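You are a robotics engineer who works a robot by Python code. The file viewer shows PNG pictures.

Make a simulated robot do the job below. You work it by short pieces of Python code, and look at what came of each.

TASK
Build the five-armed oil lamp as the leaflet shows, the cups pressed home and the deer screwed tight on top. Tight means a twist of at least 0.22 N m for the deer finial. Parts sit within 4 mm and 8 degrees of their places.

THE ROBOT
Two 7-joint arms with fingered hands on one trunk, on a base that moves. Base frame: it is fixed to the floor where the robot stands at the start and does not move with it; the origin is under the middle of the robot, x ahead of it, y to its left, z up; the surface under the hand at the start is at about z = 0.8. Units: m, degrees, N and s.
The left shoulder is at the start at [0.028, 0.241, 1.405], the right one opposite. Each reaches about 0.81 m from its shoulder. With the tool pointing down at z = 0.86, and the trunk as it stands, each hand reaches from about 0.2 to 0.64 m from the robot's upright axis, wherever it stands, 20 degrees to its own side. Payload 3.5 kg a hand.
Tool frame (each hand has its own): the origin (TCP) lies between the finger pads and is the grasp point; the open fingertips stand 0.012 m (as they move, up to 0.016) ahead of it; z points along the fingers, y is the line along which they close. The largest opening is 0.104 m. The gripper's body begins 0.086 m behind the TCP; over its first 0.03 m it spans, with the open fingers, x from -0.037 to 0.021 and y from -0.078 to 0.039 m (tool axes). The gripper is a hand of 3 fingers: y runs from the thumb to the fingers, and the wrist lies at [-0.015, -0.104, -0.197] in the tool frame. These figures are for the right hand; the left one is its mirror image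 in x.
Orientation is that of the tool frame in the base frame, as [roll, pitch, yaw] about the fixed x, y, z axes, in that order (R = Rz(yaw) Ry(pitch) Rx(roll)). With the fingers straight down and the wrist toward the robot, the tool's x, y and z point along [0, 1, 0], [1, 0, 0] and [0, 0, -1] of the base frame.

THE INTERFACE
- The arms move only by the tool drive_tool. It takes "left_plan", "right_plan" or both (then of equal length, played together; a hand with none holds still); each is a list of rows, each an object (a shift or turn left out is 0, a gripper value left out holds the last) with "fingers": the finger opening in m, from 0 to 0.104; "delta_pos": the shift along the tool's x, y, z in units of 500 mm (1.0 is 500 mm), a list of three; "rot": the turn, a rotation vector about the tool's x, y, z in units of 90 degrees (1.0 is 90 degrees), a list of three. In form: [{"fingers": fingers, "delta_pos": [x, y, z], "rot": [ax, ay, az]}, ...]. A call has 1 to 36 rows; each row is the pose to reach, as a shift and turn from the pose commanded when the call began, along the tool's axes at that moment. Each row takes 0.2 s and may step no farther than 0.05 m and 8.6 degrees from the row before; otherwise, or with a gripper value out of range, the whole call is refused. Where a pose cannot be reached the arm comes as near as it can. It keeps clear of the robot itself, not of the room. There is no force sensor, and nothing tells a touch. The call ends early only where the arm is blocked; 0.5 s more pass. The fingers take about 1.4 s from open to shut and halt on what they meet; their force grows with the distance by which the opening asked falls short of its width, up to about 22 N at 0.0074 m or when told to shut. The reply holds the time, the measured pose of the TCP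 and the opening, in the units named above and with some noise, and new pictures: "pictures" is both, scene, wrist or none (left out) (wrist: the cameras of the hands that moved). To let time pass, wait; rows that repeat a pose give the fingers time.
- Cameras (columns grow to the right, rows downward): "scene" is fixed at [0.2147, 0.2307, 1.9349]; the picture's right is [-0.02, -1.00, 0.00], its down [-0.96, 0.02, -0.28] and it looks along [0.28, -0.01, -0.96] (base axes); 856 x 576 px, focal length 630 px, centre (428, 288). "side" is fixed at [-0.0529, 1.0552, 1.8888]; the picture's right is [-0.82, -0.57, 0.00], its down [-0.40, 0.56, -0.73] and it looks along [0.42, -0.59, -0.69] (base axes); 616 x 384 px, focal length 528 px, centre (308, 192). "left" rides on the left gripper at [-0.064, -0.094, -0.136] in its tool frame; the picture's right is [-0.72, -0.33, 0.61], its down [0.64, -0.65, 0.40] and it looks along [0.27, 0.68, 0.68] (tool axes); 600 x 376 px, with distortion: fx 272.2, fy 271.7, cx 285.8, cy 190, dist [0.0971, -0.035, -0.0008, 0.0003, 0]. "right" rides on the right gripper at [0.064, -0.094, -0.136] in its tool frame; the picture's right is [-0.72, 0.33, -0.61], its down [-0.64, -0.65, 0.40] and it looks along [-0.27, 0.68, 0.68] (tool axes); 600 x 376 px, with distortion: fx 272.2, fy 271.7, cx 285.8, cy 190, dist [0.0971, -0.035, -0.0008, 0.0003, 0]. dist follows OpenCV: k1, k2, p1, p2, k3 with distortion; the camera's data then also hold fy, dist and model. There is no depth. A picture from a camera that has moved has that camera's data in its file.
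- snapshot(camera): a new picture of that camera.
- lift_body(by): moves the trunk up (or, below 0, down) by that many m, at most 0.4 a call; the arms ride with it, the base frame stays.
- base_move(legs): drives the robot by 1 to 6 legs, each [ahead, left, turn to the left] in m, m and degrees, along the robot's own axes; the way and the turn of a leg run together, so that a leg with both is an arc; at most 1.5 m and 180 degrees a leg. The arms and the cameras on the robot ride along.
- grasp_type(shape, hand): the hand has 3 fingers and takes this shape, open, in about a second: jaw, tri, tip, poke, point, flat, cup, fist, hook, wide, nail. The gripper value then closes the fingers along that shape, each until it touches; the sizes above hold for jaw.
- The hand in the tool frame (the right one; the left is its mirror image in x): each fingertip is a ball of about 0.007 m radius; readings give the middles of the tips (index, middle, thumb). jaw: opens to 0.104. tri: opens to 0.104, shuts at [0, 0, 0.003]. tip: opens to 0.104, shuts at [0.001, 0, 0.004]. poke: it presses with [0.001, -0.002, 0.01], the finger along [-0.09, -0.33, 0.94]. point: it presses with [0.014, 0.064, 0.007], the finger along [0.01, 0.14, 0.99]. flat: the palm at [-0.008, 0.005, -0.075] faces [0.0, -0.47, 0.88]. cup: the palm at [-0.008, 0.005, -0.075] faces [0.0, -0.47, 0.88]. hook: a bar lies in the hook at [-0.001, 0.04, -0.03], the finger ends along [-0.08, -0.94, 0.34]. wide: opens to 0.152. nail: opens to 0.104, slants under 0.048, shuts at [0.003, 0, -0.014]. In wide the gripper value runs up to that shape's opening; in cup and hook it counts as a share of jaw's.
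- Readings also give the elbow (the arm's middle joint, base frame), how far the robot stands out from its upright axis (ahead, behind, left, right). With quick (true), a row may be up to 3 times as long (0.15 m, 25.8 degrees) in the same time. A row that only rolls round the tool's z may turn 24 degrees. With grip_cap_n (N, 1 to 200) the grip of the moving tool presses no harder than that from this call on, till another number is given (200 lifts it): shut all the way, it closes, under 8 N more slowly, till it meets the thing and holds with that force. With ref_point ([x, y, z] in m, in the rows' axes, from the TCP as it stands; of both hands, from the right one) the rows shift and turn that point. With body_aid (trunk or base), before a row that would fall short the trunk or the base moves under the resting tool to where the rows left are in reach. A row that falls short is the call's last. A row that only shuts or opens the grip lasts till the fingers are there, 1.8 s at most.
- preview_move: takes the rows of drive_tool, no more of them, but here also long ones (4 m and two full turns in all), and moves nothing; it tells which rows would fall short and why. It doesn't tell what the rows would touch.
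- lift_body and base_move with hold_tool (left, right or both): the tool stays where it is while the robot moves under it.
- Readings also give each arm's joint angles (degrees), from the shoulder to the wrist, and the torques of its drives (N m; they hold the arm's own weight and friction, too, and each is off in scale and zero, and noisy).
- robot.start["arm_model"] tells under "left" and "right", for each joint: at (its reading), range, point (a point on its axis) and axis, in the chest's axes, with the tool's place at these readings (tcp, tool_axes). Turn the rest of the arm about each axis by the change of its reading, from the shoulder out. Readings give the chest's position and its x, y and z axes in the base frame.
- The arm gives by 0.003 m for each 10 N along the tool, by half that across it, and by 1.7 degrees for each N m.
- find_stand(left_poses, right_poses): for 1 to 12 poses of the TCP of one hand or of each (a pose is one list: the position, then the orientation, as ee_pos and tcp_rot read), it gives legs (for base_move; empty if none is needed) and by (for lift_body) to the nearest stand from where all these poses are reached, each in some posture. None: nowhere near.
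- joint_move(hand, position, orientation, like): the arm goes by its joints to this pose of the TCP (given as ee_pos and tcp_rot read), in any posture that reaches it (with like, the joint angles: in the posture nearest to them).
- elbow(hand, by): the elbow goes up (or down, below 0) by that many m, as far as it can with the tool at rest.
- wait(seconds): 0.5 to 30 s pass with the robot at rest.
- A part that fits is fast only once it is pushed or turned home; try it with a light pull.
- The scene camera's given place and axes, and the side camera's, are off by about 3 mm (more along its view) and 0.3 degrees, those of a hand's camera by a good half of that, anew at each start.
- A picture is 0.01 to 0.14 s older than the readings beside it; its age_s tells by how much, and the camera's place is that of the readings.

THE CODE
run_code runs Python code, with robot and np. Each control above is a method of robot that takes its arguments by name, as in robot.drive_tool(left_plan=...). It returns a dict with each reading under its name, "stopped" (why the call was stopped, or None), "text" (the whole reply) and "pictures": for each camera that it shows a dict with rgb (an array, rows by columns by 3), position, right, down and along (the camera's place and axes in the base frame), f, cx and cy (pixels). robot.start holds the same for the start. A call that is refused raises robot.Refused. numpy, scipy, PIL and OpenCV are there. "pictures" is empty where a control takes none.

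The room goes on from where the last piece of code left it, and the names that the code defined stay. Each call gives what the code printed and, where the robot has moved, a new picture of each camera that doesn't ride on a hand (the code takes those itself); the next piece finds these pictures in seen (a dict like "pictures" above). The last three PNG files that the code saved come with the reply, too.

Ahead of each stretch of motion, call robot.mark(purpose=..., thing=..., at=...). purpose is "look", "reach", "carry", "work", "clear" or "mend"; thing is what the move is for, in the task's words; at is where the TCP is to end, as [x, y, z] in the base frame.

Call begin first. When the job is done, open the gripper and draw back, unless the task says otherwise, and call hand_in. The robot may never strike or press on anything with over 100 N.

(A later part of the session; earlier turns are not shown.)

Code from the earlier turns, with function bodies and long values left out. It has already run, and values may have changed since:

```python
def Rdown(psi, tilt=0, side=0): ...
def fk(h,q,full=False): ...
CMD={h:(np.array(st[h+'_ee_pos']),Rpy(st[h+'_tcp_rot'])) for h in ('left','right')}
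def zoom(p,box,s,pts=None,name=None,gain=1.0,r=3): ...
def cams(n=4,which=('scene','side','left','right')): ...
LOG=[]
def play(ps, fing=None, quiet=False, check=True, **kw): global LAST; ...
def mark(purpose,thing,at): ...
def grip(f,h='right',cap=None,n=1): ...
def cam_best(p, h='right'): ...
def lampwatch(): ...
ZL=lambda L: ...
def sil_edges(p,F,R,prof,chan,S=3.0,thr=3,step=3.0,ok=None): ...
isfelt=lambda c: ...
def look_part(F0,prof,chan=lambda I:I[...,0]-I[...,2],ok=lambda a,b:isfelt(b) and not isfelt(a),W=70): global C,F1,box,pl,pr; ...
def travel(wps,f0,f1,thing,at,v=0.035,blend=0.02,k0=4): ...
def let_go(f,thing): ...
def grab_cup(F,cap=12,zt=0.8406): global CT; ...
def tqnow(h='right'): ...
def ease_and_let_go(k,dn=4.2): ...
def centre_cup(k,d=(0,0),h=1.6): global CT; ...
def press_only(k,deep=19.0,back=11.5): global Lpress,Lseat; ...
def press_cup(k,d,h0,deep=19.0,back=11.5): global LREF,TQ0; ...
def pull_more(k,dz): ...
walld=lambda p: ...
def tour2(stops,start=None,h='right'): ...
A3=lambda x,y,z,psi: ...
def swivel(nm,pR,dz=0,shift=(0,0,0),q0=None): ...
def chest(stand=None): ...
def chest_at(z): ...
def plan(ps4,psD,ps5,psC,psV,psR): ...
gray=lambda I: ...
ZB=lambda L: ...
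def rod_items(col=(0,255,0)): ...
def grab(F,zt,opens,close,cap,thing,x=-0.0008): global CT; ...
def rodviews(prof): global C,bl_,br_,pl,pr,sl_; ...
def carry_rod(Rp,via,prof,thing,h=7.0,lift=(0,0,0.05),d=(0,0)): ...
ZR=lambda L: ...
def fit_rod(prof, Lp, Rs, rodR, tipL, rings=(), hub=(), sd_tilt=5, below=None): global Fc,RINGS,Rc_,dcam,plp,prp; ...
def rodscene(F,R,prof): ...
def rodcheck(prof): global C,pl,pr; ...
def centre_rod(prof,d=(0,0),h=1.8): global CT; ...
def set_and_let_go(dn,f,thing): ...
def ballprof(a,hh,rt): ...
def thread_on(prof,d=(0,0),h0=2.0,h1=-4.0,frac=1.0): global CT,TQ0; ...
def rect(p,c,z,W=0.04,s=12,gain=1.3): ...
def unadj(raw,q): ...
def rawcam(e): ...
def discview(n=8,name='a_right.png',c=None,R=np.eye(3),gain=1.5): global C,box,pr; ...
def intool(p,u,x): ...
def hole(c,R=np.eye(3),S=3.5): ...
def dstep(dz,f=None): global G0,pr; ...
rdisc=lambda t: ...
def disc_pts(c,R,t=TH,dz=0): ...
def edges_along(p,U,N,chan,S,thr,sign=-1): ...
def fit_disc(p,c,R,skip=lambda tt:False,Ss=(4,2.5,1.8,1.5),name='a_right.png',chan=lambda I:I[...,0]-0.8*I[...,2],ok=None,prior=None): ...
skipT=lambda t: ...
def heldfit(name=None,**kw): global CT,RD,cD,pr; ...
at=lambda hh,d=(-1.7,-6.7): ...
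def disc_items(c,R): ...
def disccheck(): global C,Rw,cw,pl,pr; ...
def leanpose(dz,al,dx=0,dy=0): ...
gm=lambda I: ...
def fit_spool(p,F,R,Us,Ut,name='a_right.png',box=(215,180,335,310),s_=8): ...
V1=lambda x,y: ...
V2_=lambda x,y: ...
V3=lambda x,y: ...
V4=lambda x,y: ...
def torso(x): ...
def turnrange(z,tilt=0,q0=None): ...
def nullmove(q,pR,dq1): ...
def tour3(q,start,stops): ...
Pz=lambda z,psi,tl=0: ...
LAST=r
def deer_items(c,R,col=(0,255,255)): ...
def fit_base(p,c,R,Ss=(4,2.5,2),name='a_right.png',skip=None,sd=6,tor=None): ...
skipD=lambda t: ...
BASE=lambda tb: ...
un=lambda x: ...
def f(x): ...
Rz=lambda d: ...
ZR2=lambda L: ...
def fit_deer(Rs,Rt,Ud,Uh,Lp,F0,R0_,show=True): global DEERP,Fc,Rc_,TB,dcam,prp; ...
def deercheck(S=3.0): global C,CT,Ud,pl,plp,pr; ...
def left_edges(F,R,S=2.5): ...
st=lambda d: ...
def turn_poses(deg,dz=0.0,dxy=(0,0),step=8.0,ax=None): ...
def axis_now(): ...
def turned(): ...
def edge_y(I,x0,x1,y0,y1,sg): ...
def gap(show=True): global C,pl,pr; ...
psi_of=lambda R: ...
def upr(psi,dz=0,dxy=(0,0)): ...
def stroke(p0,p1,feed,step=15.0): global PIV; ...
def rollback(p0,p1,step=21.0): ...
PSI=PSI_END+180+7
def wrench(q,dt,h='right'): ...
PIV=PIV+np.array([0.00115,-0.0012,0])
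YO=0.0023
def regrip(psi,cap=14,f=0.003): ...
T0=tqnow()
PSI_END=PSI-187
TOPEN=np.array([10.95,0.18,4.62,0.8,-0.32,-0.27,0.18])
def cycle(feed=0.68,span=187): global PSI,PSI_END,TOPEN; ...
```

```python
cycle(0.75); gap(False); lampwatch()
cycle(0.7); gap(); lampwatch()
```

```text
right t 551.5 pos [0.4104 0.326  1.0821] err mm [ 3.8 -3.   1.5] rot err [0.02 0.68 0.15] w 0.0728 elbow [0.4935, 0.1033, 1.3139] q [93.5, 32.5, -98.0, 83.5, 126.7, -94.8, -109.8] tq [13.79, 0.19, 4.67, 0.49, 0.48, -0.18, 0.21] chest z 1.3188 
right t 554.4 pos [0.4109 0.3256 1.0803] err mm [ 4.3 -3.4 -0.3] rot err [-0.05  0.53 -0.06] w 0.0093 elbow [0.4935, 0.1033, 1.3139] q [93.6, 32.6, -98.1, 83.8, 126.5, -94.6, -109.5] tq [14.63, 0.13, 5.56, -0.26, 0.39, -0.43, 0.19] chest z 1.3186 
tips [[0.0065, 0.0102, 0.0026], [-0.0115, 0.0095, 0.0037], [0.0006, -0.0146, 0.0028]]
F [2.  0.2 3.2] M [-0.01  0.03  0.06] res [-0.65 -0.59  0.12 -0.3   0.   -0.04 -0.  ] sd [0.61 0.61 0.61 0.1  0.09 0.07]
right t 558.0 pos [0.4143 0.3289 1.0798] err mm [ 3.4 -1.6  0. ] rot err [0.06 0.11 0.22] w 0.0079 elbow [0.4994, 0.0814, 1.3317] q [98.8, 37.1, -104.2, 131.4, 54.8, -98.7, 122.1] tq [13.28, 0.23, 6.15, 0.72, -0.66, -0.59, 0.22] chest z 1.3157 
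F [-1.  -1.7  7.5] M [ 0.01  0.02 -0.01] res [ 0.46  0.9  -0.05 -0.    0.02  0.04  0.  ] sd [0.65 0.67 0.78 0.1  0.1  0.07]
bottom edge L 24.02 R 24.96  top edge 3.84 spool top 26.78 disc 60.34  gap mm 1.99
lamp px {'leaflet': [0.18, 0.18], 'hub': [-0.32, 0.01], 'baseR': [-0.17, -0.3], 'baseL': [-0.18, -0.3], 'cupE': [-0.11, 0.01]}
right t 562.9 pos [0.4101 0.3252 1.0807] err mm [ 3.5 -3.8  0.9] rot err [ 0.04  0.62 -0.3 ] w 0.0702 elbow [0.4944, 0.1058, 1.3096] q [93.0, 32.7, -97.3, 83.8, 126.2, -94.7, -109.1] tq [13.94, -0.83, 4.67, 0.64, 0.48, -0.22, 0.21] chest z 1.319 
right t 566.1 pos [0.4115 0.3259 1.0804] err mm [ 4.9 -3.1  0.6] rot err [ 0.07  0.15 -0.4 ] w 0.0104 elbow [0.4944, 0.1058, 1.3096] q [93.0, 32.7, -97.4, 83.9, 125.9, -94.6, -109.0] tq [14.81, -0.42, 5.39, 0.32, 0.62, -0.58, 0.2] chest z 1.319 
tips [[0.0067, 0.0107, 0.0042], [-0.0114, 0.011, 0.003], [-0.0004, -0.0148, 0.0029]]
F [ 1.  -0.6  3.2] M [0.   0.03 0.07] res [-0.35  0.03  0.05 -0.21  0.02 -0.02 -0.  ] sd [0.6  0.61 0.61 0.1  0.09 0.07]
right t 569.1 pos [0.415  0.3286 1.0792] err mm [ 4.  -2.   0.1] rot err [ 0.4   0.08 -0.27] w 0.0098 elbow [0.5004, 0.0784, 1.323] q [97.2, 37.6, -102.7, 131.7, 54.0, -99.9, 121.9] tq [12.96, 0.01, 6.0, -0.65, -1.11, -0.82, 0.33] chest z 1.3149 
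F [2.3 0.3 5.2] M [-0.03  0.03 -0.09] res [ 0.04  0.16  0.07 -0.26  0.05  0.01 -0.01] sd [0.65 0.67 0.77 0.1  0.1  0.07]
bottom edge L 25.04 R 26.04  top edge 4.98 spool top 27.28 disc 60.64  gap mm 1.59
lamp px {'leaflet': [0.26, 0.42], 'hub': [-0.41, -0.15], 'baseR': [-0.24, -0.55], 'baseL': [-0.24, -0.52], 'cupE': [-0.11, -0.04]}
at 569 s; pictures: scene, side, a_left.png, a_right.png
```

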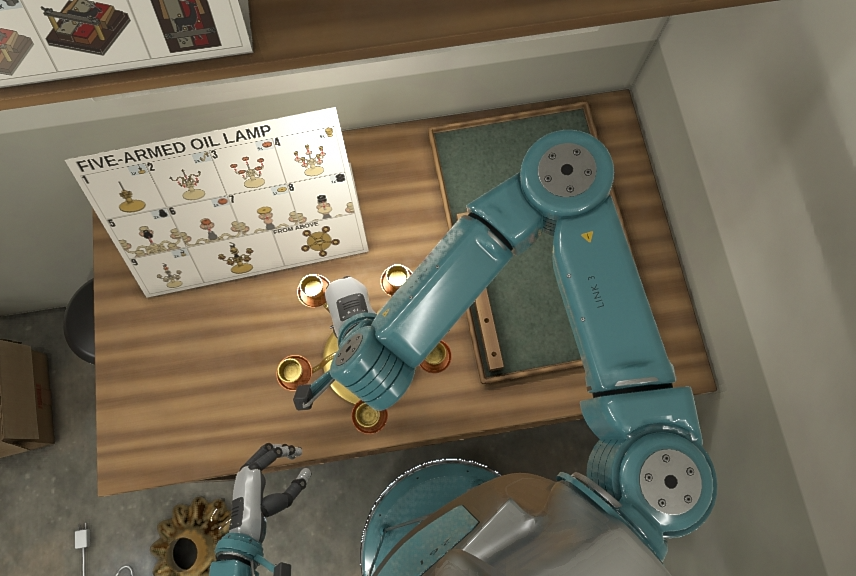

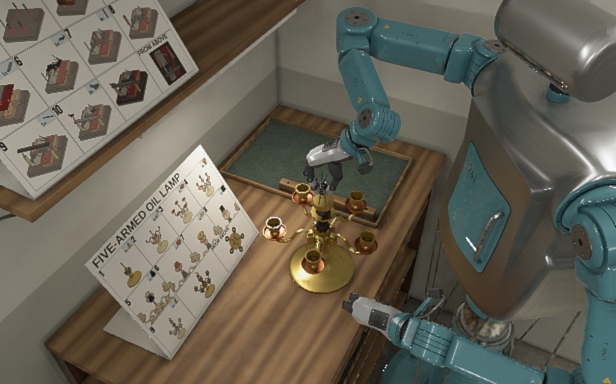

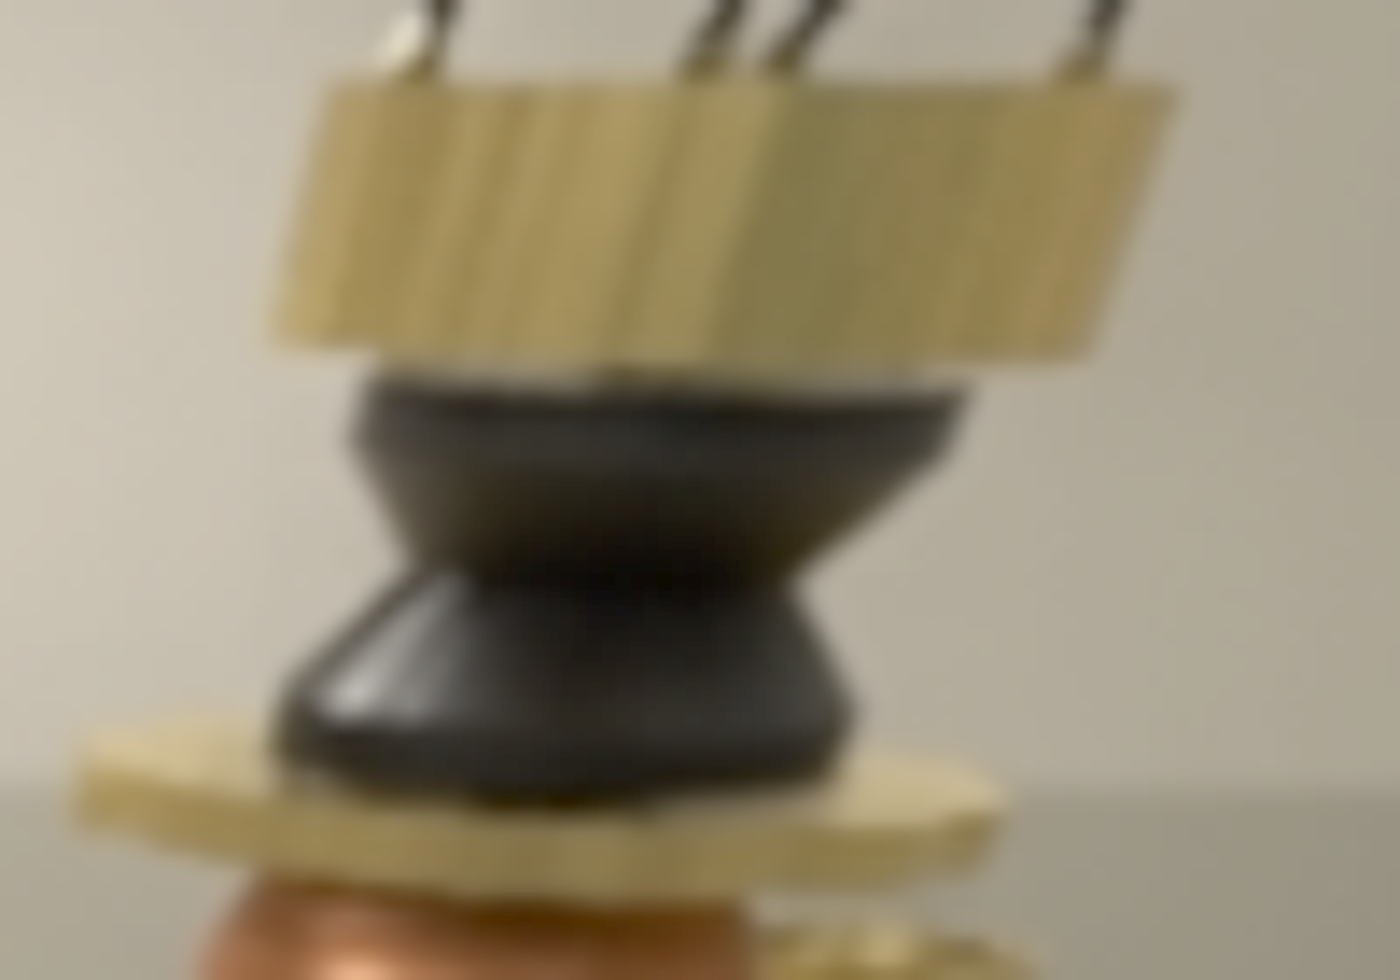

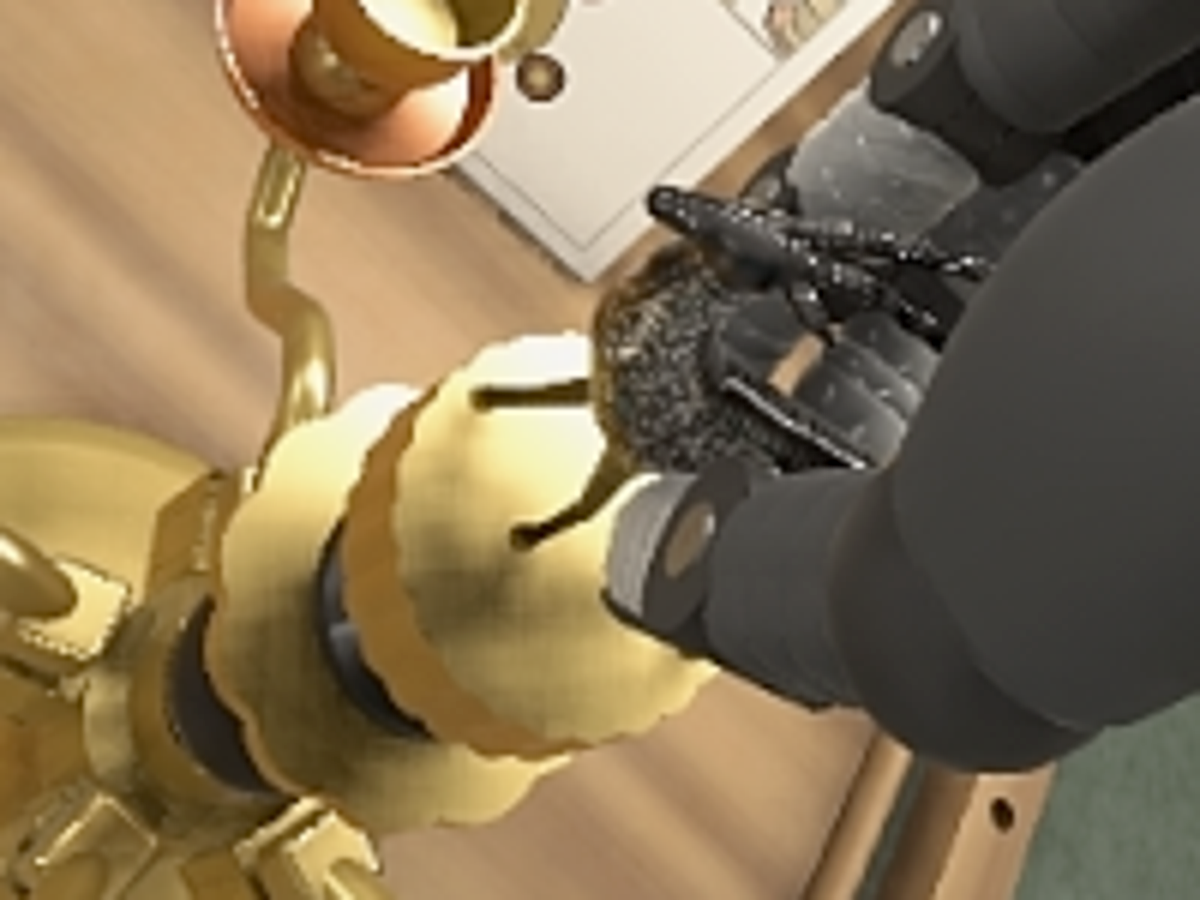

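```python
cycle(0.7); 
try: gap()
except Exception as e: print(e)
lampwatch()
```

```text
right t 573.1 pos [0.4118 0.3254 1.0812] err mm [ 5.2 -3.6  2.1] rot err [ 0.07  0.35 -0.03] w 0.0728 elbow [0.4916, 0.1027, 1.3154] q [93.9, 32.4, -98.8, 83.5, 126.7, -94.2, -110.0] tq [13.68, 0.16, 4.6, 0.38, 0.51, -0.35, 0.22] chest z 1.3184 
right t 576.0 pos [0.4114 0.3253 1.0797] err mm [ 4.8 -3.7  0.6] rot err [-0.11 -0.04 -0.11] w 0.0107 elbow [0.4916, 0.1027, 1.3154] q [93.9, 32.4, -99.0, 83.8, 126.5, -94.1, -109.7] tq [14.74, 0.4, 5.58, -0.07, 0.34, -0.28, 0.2] chest z 1.3183 
tips [[0.0055, 0.0111, 0.0035], [-0.012, 0.0097, 0.0035], [-0.0006, -0.0144, 0.0029]]
F [1.8 1.2 2.5] M [-0.   -0.02  0.02] res [-0.38 -0.03  0.11  0.08 -0.03 -0.01  0.  ] sd [0.6  0.61 0.61 0.1  0.09 0.07]
right t 579.1 pos [0.4149 0.329  1.0789] err mm [ 4.  -1.5  0.5] rot err [ 0.15 -0.08 -0.28] w 0.0094 elbow [0.4978, 0.079, 1.3306] q [99.0, 36.8, -104.5, 131.6, 54.9, -99.1, 123.0] tq [11.66, 1.19, 5.14, 0.46, -0.21, -1.08, 0.11] chest z 1.314 
F [ 0.8 -3.2  4.7] M [-0.04  0.05 -0.03] res [-0.25  0.54  0.15 -0.34  0.06  0.01 -0.01] sd [0.65 0.67 0.78 0.1  0.1  0.07]
bottom edge L 25.82 R 26.90  top edge 6.64 spool top 27.04 disc 60.20  gap mm 0.82
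lamp px {'leaflet': [0.42, 0.13], 'hub': [-0.08, 0.15], 'baseR': [0.15, -0.11], 'baseL': [-0.12, -0.18], 'cupE': [0.1, 0.12]}
at 579 s; pictures: scene, side, a_left.png, a_right.png
```

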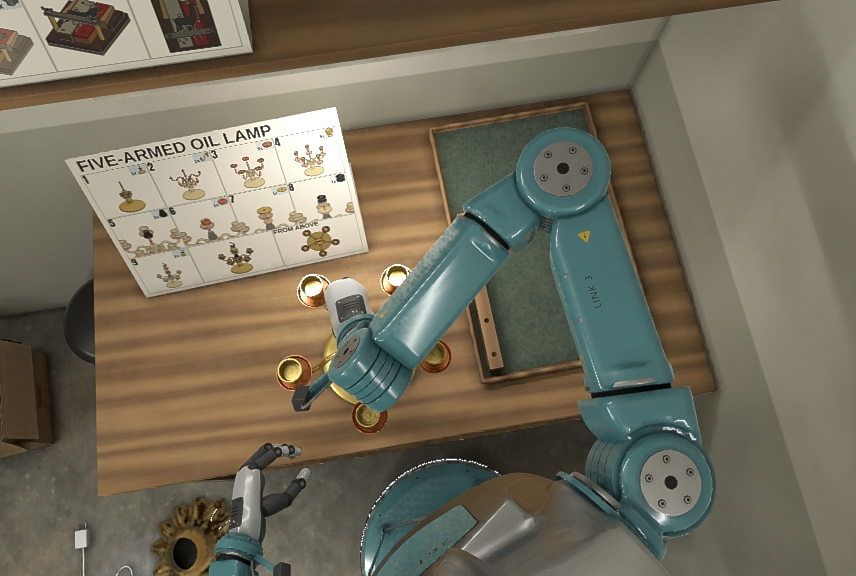

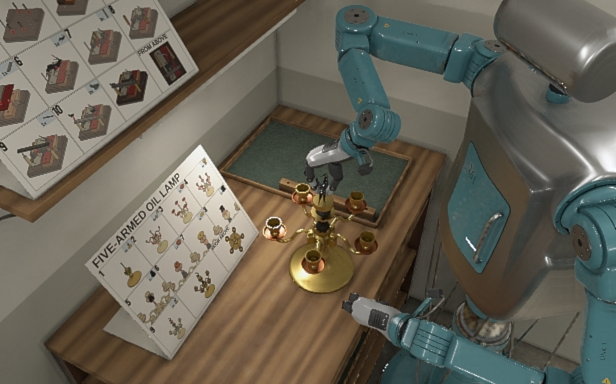

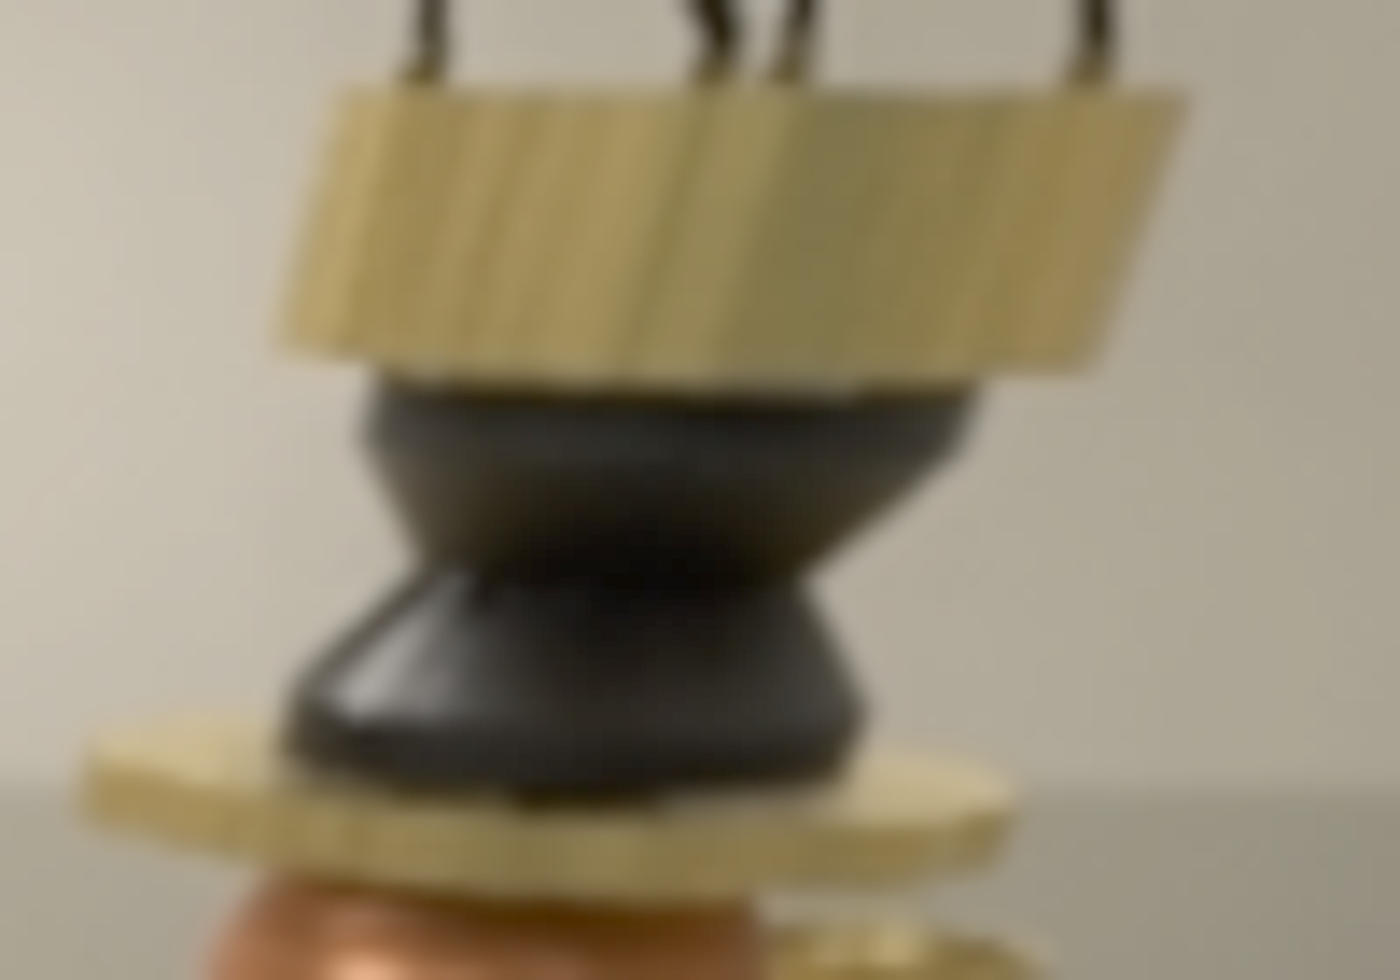

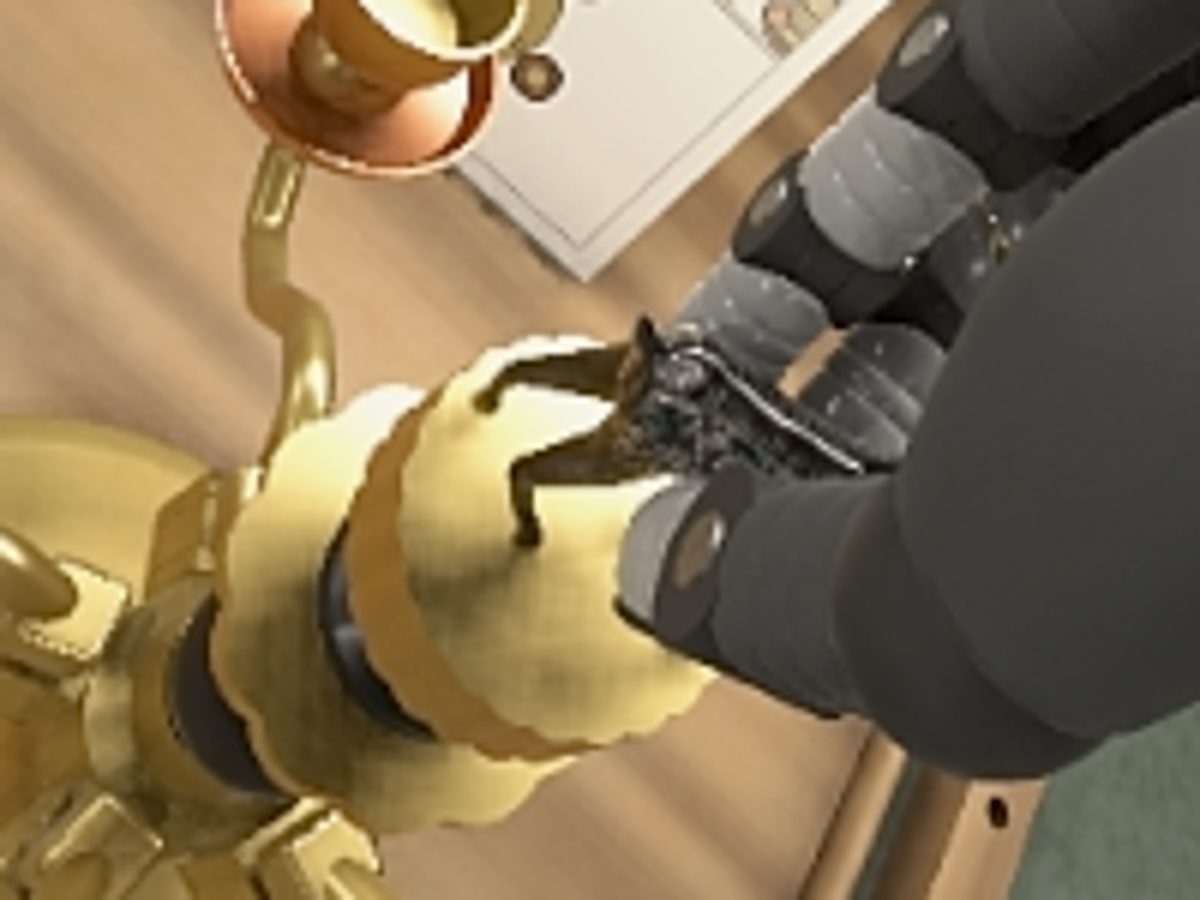

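```python
r_=robot.snapshot(camera='right'); print([k for k in r_.keys()])
def wristM(q,tq,h='right'):
    pp,RR,pts,axs=fk(h,np.array(q),True); A_=np.array(axs)[4:7]@RR   # axes in tool frame
    return np.linalg.solve(A_,np.array(tq)[4:7])
pp,RR,pts,axs=fk('right',np.array(LAST['right_joint angles']),True); print((np.array(pts)[4:]-pp)@RR, np.array(axs)[4:]@RR)
U=np.array([0.015,0.104,0.2])/0.2
for e in LOG[-27:]:
    M_=wristM(e[4],e[5]); print(e[6],round(e[2][2]),M_.round(2),'T',round(M_@U,3),e[5][6])
```

```text
['stopped', 'text', 'taken', 'pictures']
[[-0.1718 -0.0052 -0.2346]
 [-0.015  -0.1045 -0.1972]
 [-0.0151 -0.0714 -0.1533]] [[ 0.8281 -0.5248  0.1972]
 [ 0.5446  0.6698 -0.5047]
 [-0.      0.6018  0.7986]]
512.3 174 [-0.8   0.48 -0.  ] T 0.19 0.29
514.8 100 [ 0.48  0.6  -0.19] T 0.159 0.21
515.7 100 [ 0.36  0.8  -0.3 ] T 0.141 0.24
516.5 100 [ 0.07  0.89 -0.28] T 0.187 0.31
519.8 -74 [-0.53  0.12  0.17] T 0.195 0.21
522.9 -75 [-0.49  0.49 -0.11] T 0.111 0.21
525.9 106 [ 0.15  1.46 -0.56] T 0.209 0.43
527.5 106 [-0.38  0.03  0.2 ] T 0.19 0.18
529.9 -68 [-0.59  0.26  0.04] T 0.132 0.19
532.7 -68 [-0.46  0.19  0.08] T 0.146 0.18
536.0 106 [-1.14  0.09  0.3 ] T 0.257 0.29
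537.8 105 [-0.39  0.03  0.2 ] T 0.189 0.18
540.2 -67 [-0.53  0.13  0.16] T 0.192 0.21
543.6 -68 [-0.68  0.56 -0.17] T 0.068 0.2
546.7 105 [-0.96 -0.09  0.4 ] T 0.275 0.26
549.2 105 [-0.41  0.12  0.16] T 0.192 0.2
551.5 -67 [-0.53  0.13  0.17] T 0.194 0.21
554.4 -68 [-0.53  0.33 -0.01] T 0.121 0.19
558.0 106 [-0.85  0.    0.27] T 0.211 0.22
560.4 106 [-0.43  0.11  0.18] T 0.206 0.21
562.9 -68 [-0.54  0.16  0.14] T 0.184 0.21
566.1 -68 [-0.79  0.39 -0.05] T 0.099 0.2
569.1 105 [-1.34  0.09  0.34] T 0.291 0.33
570.7 105 [-0.39  0.04  0.2 ] T 0.188 0.18
573.1 -68 [-0.62  0.25  0.09] T 0.171 0.22
576.0 -68 [-0.43  0.24  0.07] T 0.163 0.2
579.1 105 [-0.75 -0.57  0.57] T 0.215 0.11
at 579 s; pictures: none, as the robot has not moved
```

```python
XO=0.0
def upr(psi,dz=0,dxy=(0,0)):
    R=Rdown(psi); return (PIV+np.array([dxy[0],dxy[1],49.5+dz])/1000+R[:,1]*YO+R[:,0]*XO,R)
def twist():
    M_=wristM(LAST['right_joint angles'],tqnow()); print('M',M_.round(2),'twist %.3f'%(M_@U-0.19),'t7 %.2f'%((tqnow()[6]-0.195)/0.8),'tips',LAST['right_fingertips']); return M_@U-0.19
PSI=PSI_END+187
rollback(PSI_END,PSI)
XO=0.0045
p_=upr(PSI); mark('reach','deer finial',p_[0])
play({'right':[p_,p_]},{'right':[0.06,0.0]},check=False,grip_cap_n=200); twist()
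C=cams(4,('right',)); pr0=cam_best(C['right']); zoom(pr0,(150,170,350,320),6,name='a_right0.png',gain=1.2)
PSI_END=PSI-120
try: stroke(PSI,PSI_END,0.42)
except robot.Refused as e:
    print(e); stroke(PSI,PSI_END,0.42,8.5)
twist(); gap(); lampwatch()
```

```text
open tq [10.82 -0.71  4.56  0.55 -0.31 -0.29  0.18] 0.0708
right t 583.4 pos [0.41   0.3257 1.0791] err mm [ 3.4 -3.3  0.7] rot err [ 0.02  0.47 -0.25] w 0.0708 elbow [0.4931, 0.1074, 1.3132] q [94.9, 32.6, -99.6, 84.2, 127.7, -93.8, -109.6] tq [13.92, -0.88, 4.7, 0.46, 0.47, -0.18, 0.21] chest z 1.314 
right t 587.1 pos [0.413  0.319  1.0777] err mm [ 4.7 -5.9 -0.7] rot err [-0.22  0.05 -0.18] w 0.0068 elbow [0.4942, 0.0994, 1.3154] q [94.9, 33.5, -99.7, 85.3, 127.1, -93.8, -109.4] tq [16.26, -1.77, 7.48, 0.08, 1.2, 0.31, 0.14] chest z 1.314 
M [-1.04 -0.47  0.53] twist 0.017 t7 -0.07 tips [[0.0006, 0.0102, 0.0042], [-0.0111, 0.0077, 0.0035], [0.0, -0.0134, 0.0033]]
right t 589.1 pos [0.4061 0.3311 1.0773] err mm [ 1.5 -1.6 -0.7] rot err [ 0.34  0.35 -0.05] w 0.0058 elbow [0.4996, -0.0344, 1.3429] q [105.3, 57.9, -112.9, 131.2, 60.0, -46.7, 46.3] tq [13.36, 0.2, 8.22, -0.46, -0.78, 0.86, 0.22] chest z 1.315 
M [-1.52 -0.08  0.33] twist -0.011 t7 0.03 tips [[0.0116, 0.0078, 0.0032], [-0.0119, 0.01, 0.0038], [0.0, -0.0134, 0.0033]]
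bottom edge L 25.98 R 27.02  top edge 6.96 spool top 27.16 disc 60.10  gap mm 0.80
lamp px {'leaflet': [0.17, 0.09], 'hub': [-0.1, 0.05], 'baseR': [-0.09, -0.19], 'baseL': [-0.12, -0.26], 'cupE': [0.01, 0.06]}
at 589 s; pictures: scene, side, a_right0.png, a_left.png, a_right.png
```

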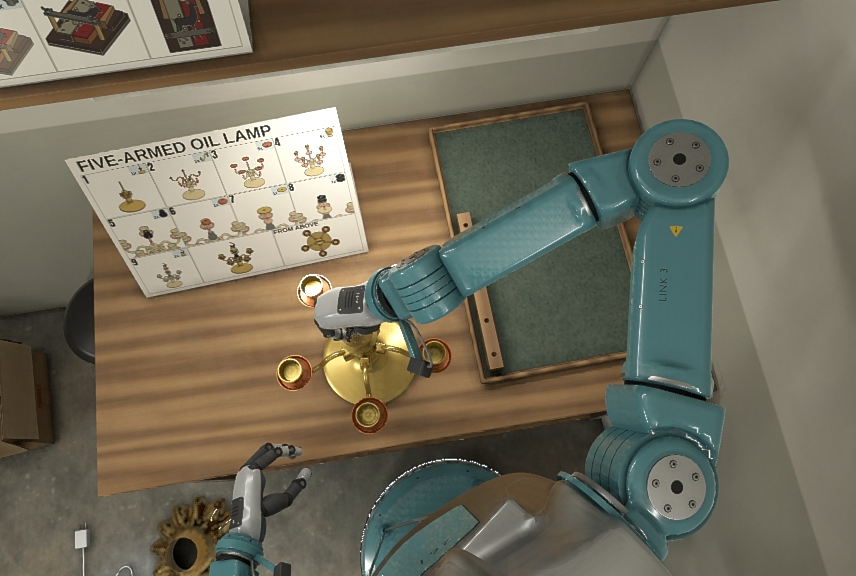

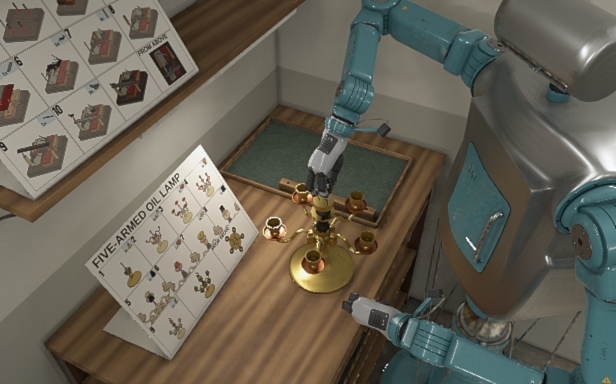

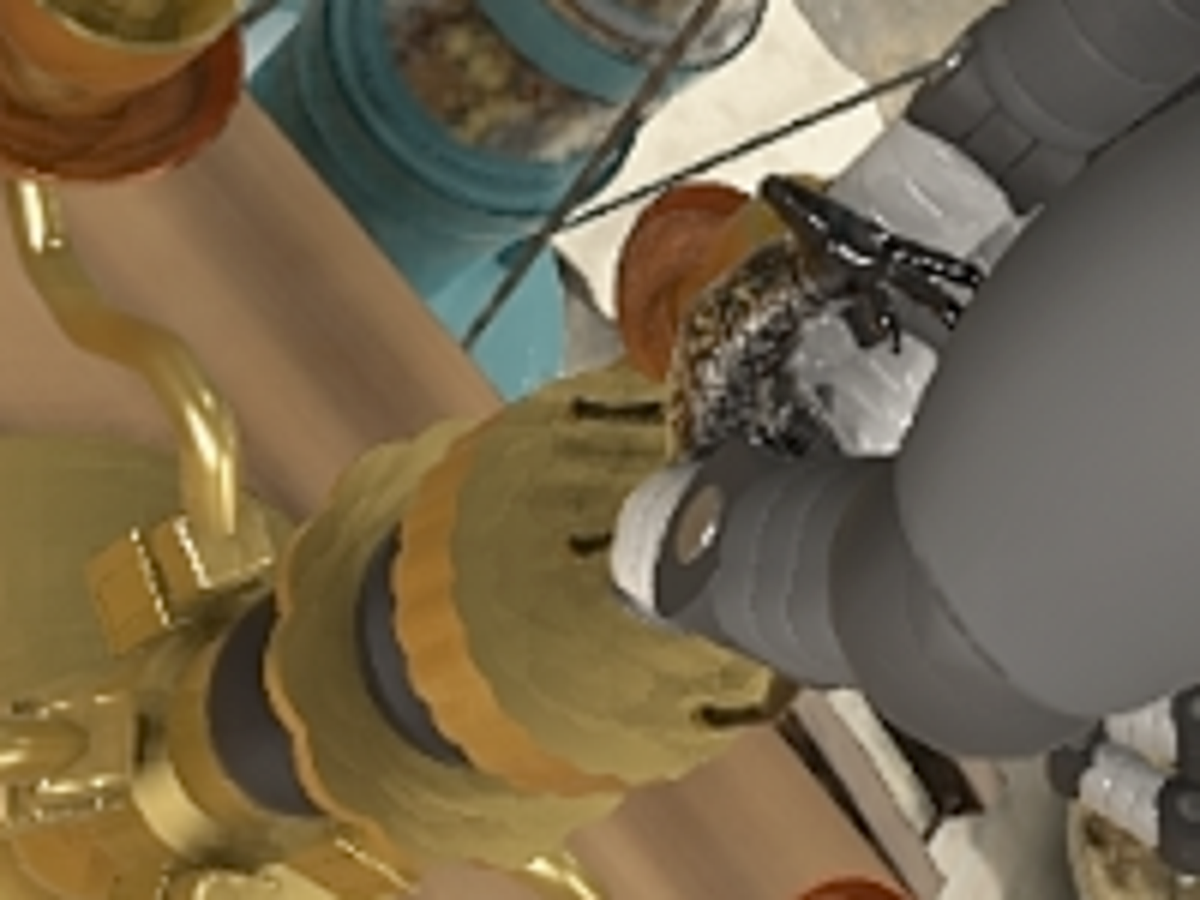

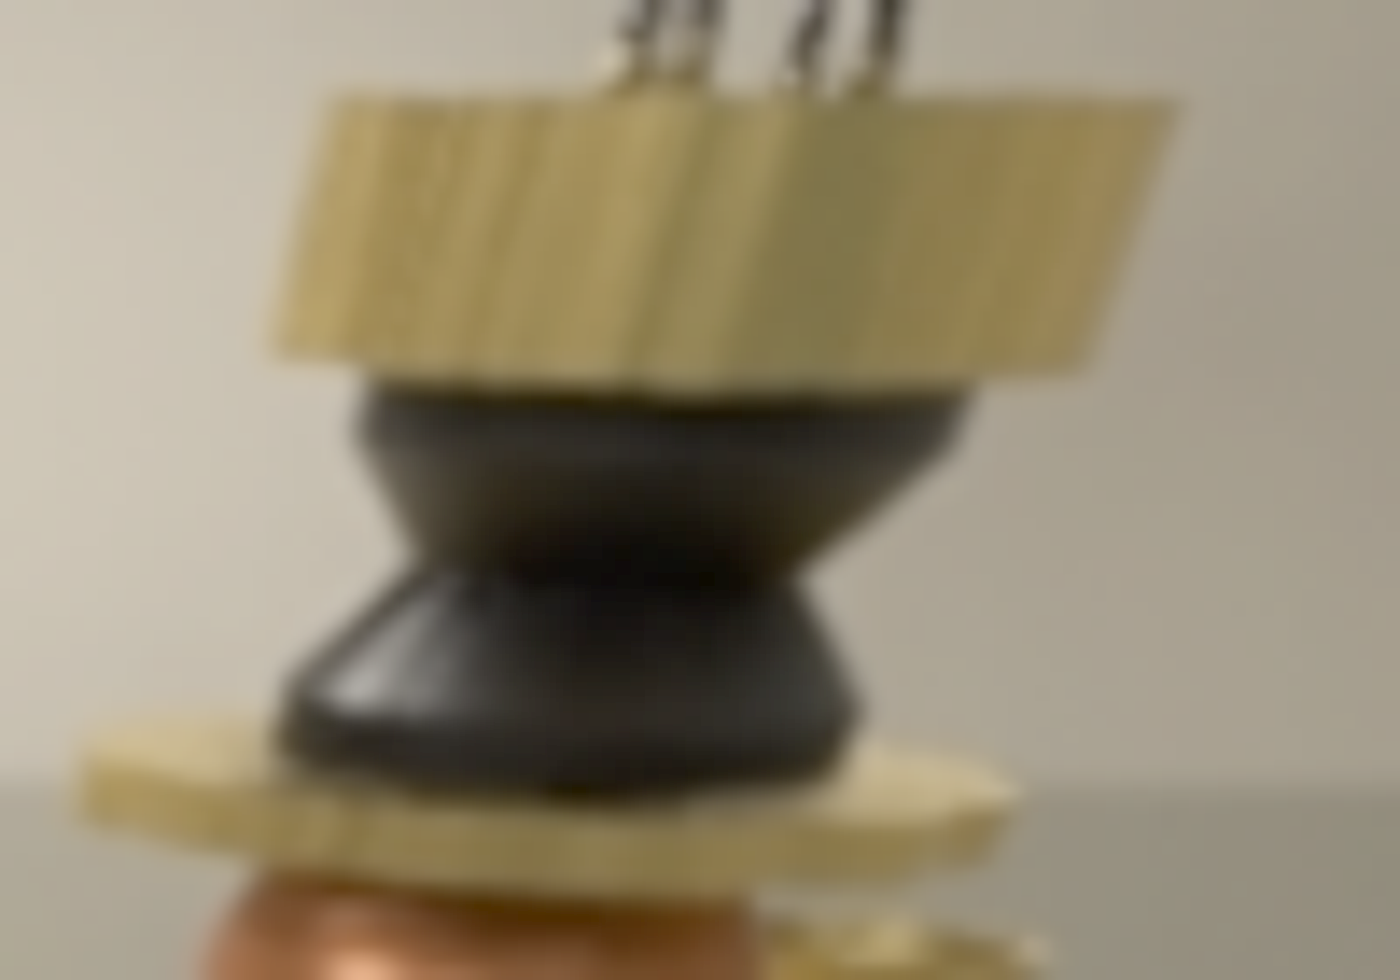

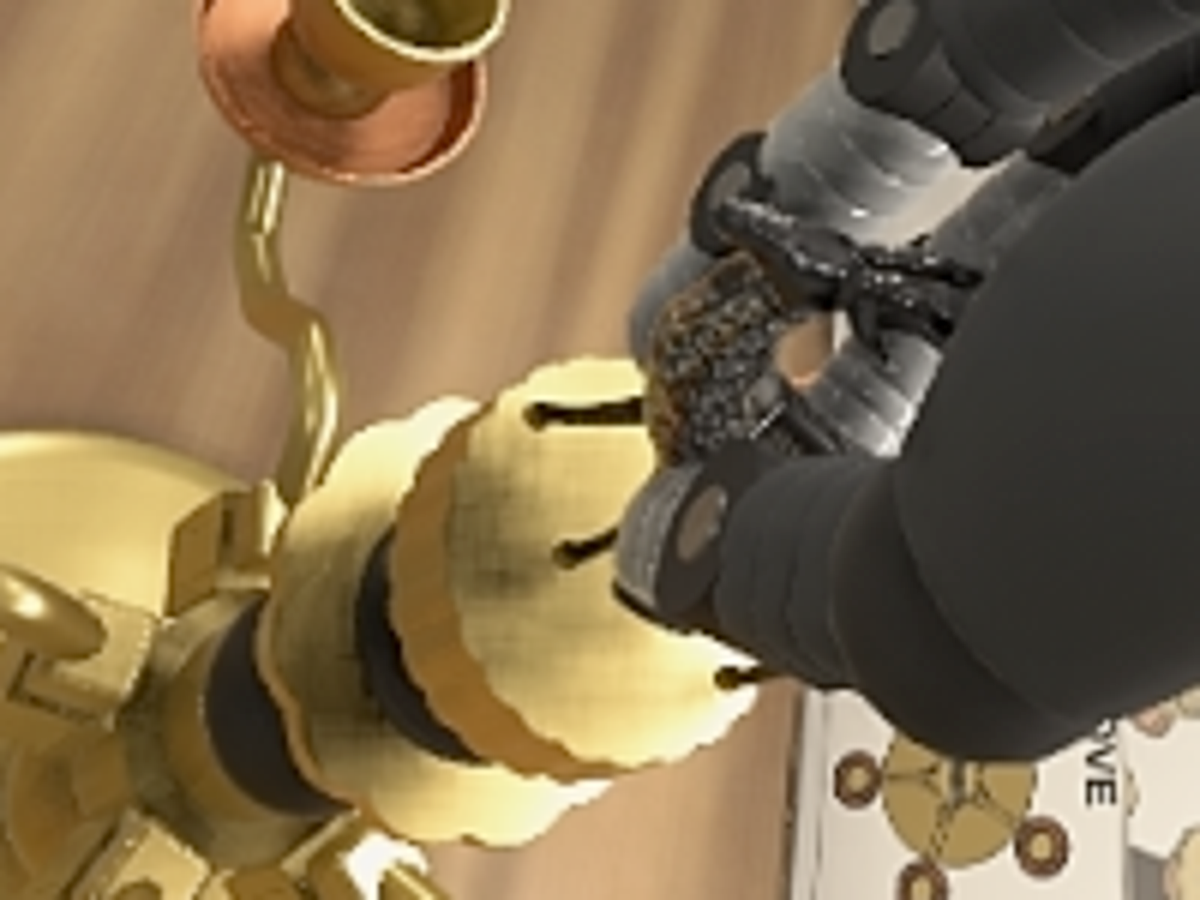

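```python
def stepturn(deg,feed,step=8.0):
    global PSI_END
    stroke(PSI_END,PSI_END-deg,feed,step); PSI_END-=deg; return twist()
t_=stepturn(24,2.5)
if t_<0.15: t_=stepturn(24,0.6)
gap(); lampwatch(); print(PSI_END)
```

```text
right t 590.2 pos [0.4086 0.3341 1.0767] err mm [ 2.5 -0.1  1.2] rot err [ 0.47  0.2  -0.08] w 0.0057 elbow [0.5042, -0.0005, 1.3359] q [102.5, 52.3, -109.8, 135.7, 47.2, -66.0, 80.0] tq [12.98, 0.12, 6.52, 0.58, -0.79, -0.55, 0.15] chest z 1.3145 
M [-0.82 -0.47  0.54] twist 0.046 t7 -0.06 tips [[0.001, 0.011, 0.0039], [-0.0116, 0.0069, 0.0023], [0.0039, -0.012, 0.0022]]
right t 591.2 pos [0.4104 0.3333 1.076 ] err mm [ 2.3 -1.6  1.2] rot err [ 0.44  0.14 -0.13] w 0.0062 elbow [0.5019, 0.0437, 1.3309] q [99.3, 43.6, -106.1, 135.2, 48.0, -86.3, 105.1] tq [13.38, 0.23, 6.84, -0.7, -1.3, -0.84, 0.28] chest z 1.3147 
M [-1.49 -0.2   0.5 ] twist 0.096 t7 0.11 tips [[0.0115, 0.0072, 0.0043], [-0.0111, 0.0101, 0.003], [0.0006, -0.0131, 0.0029]]
bottom edge L 26.04 R 27.16  top edge 7.04 spool top 27.26 disc 60.02  gap mm 0.80
lamp px {'leaflet': [0.34, 0.02], 'hub': [-0.04, -0.07], 'baseR': [0.04, -0.29], 'baseL': [-0.1, -0.26], 'cupE': [0.08, -0.04]}
34.50783220890591
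at 591 s; pictures: scene, side, a_left.png, a_right.png
```

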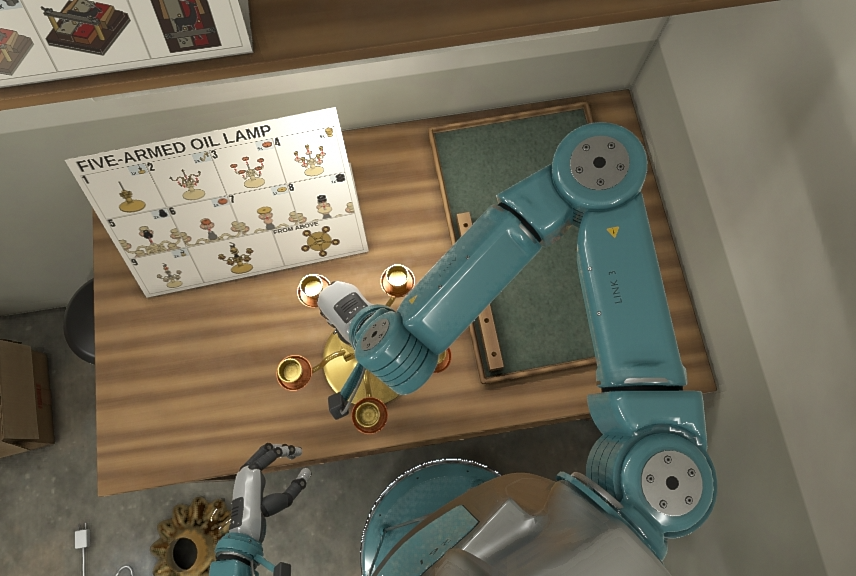

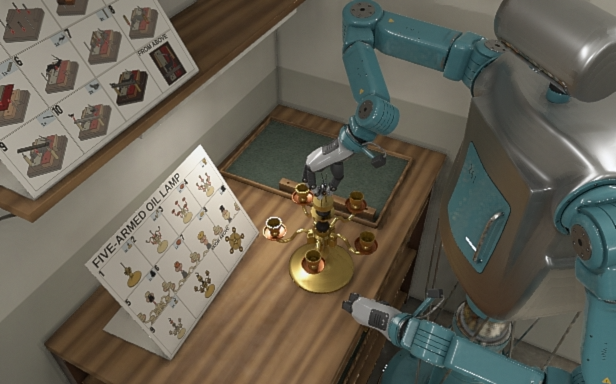

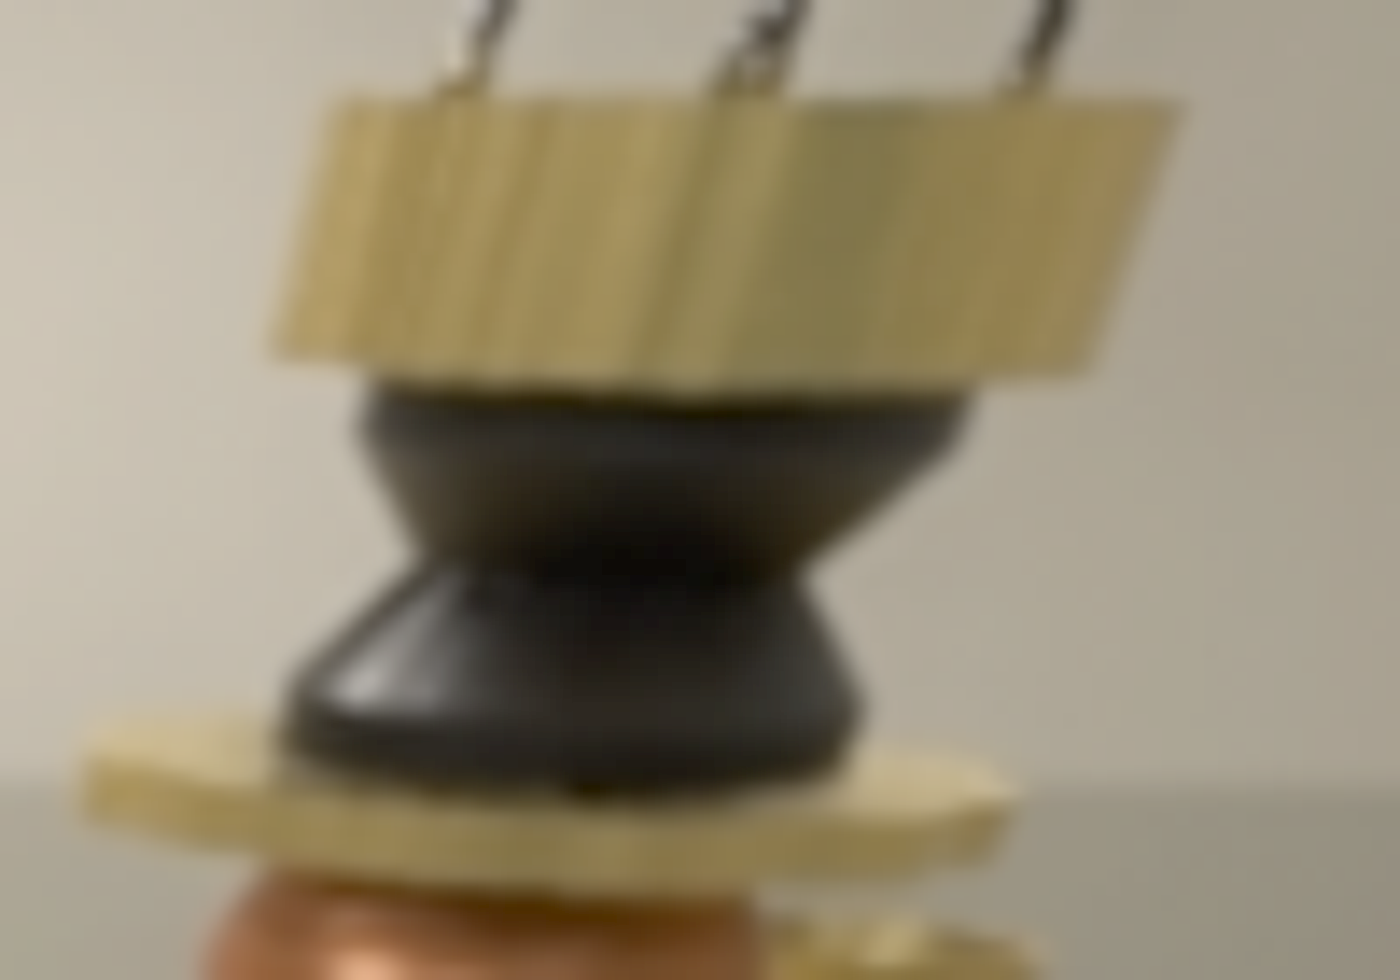

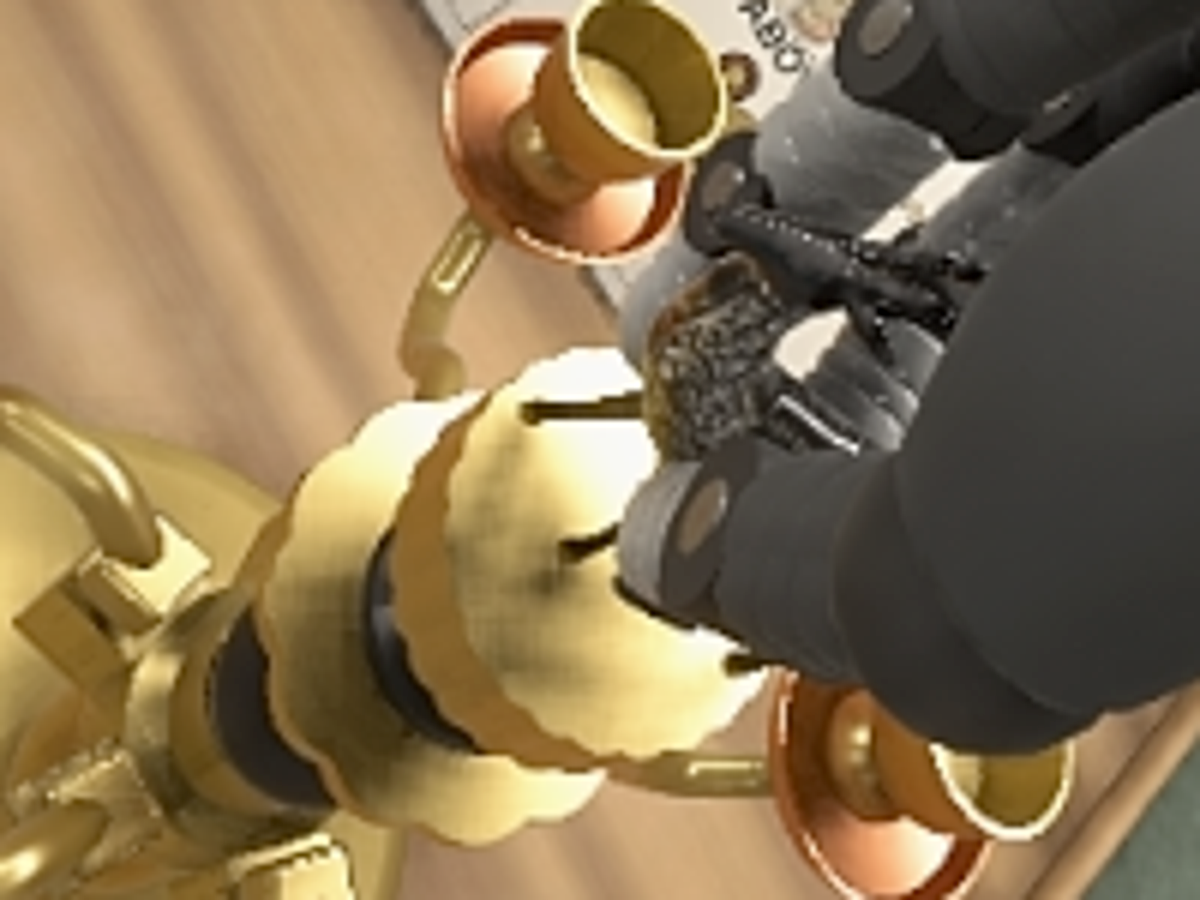

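```python
t_=stepturn(16,0.3)
if t_<0.17: t_=stepturn(16,0.1)
gap(); lampwatch(); print(PSI_END, LAST["right joints allow a turn about the tool's z of"] if "right joints allow a turn about the tool's z of" in LAST else [l for l in LAST['text'].split('\n') if 'allow' in l])
```

```text
right t 592.1 pos [0.413  0.3363 1.0757] err mm [3.5 1.4 1.1] rot err [ 0.38  0.2  -0.1 ] w 0.0067 elbow [0.4991, 0.0795, 1.3287] q [98.0, 37.0, -104.5, 131.2, 52.9, -97.0, 120.0] tq [12.99, 0.72, 5.28, 1.28, -0.16, -1.82, 0.06] chest z 1.3157 
M [-1.04 -1.16  0.95] twist 0.078 t7 -0.17 tips [[0.0007, 0.0093, 0.0046], [-0.0109, 0.0087, 0.0026], [0.0003, -0.0132, 0.0032]]
right t 593.1 pos [0.4153 0.3358 1.0759] err mm [4.5 1.3 1.4] rot err [ 0.48 -0.26 -0.18] w 0.0067 elbow [0.491, 0.1114, 1.3383] q [100.2, 31.0, -105.9, 126.5, 61.1, -103.3, 135.7] tq [12.89, 0.46, 5.15, 1.14, 0.19, -1.98, 0.07] chest z 1.3138 
M [-1.27 -1.18  0.98] twist 0.079 t7 -0.16 tips [[0.0007, 0.0093, 0.0046], [-0.0099, 0.0083, 0.0027], [0.0024, -0.012, 0.0035]]
bottom edge L 26.54 R 27.88  top edge 6.12 spool top 27.58 disc 59.98  gap mm 0.59
lamp px {'leaflet': [0.55, 0.02], 'hub': [0.28, 0.23], 'baseR': [0.48, 0.11], 'baseL': [-0.0, -0.08], 'cupE': [0.36, 0.17]}
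2.50783220890591 [40.0, -280.0]
at 593 s; pictures: scene, side, a_left.png, a_right.png
```

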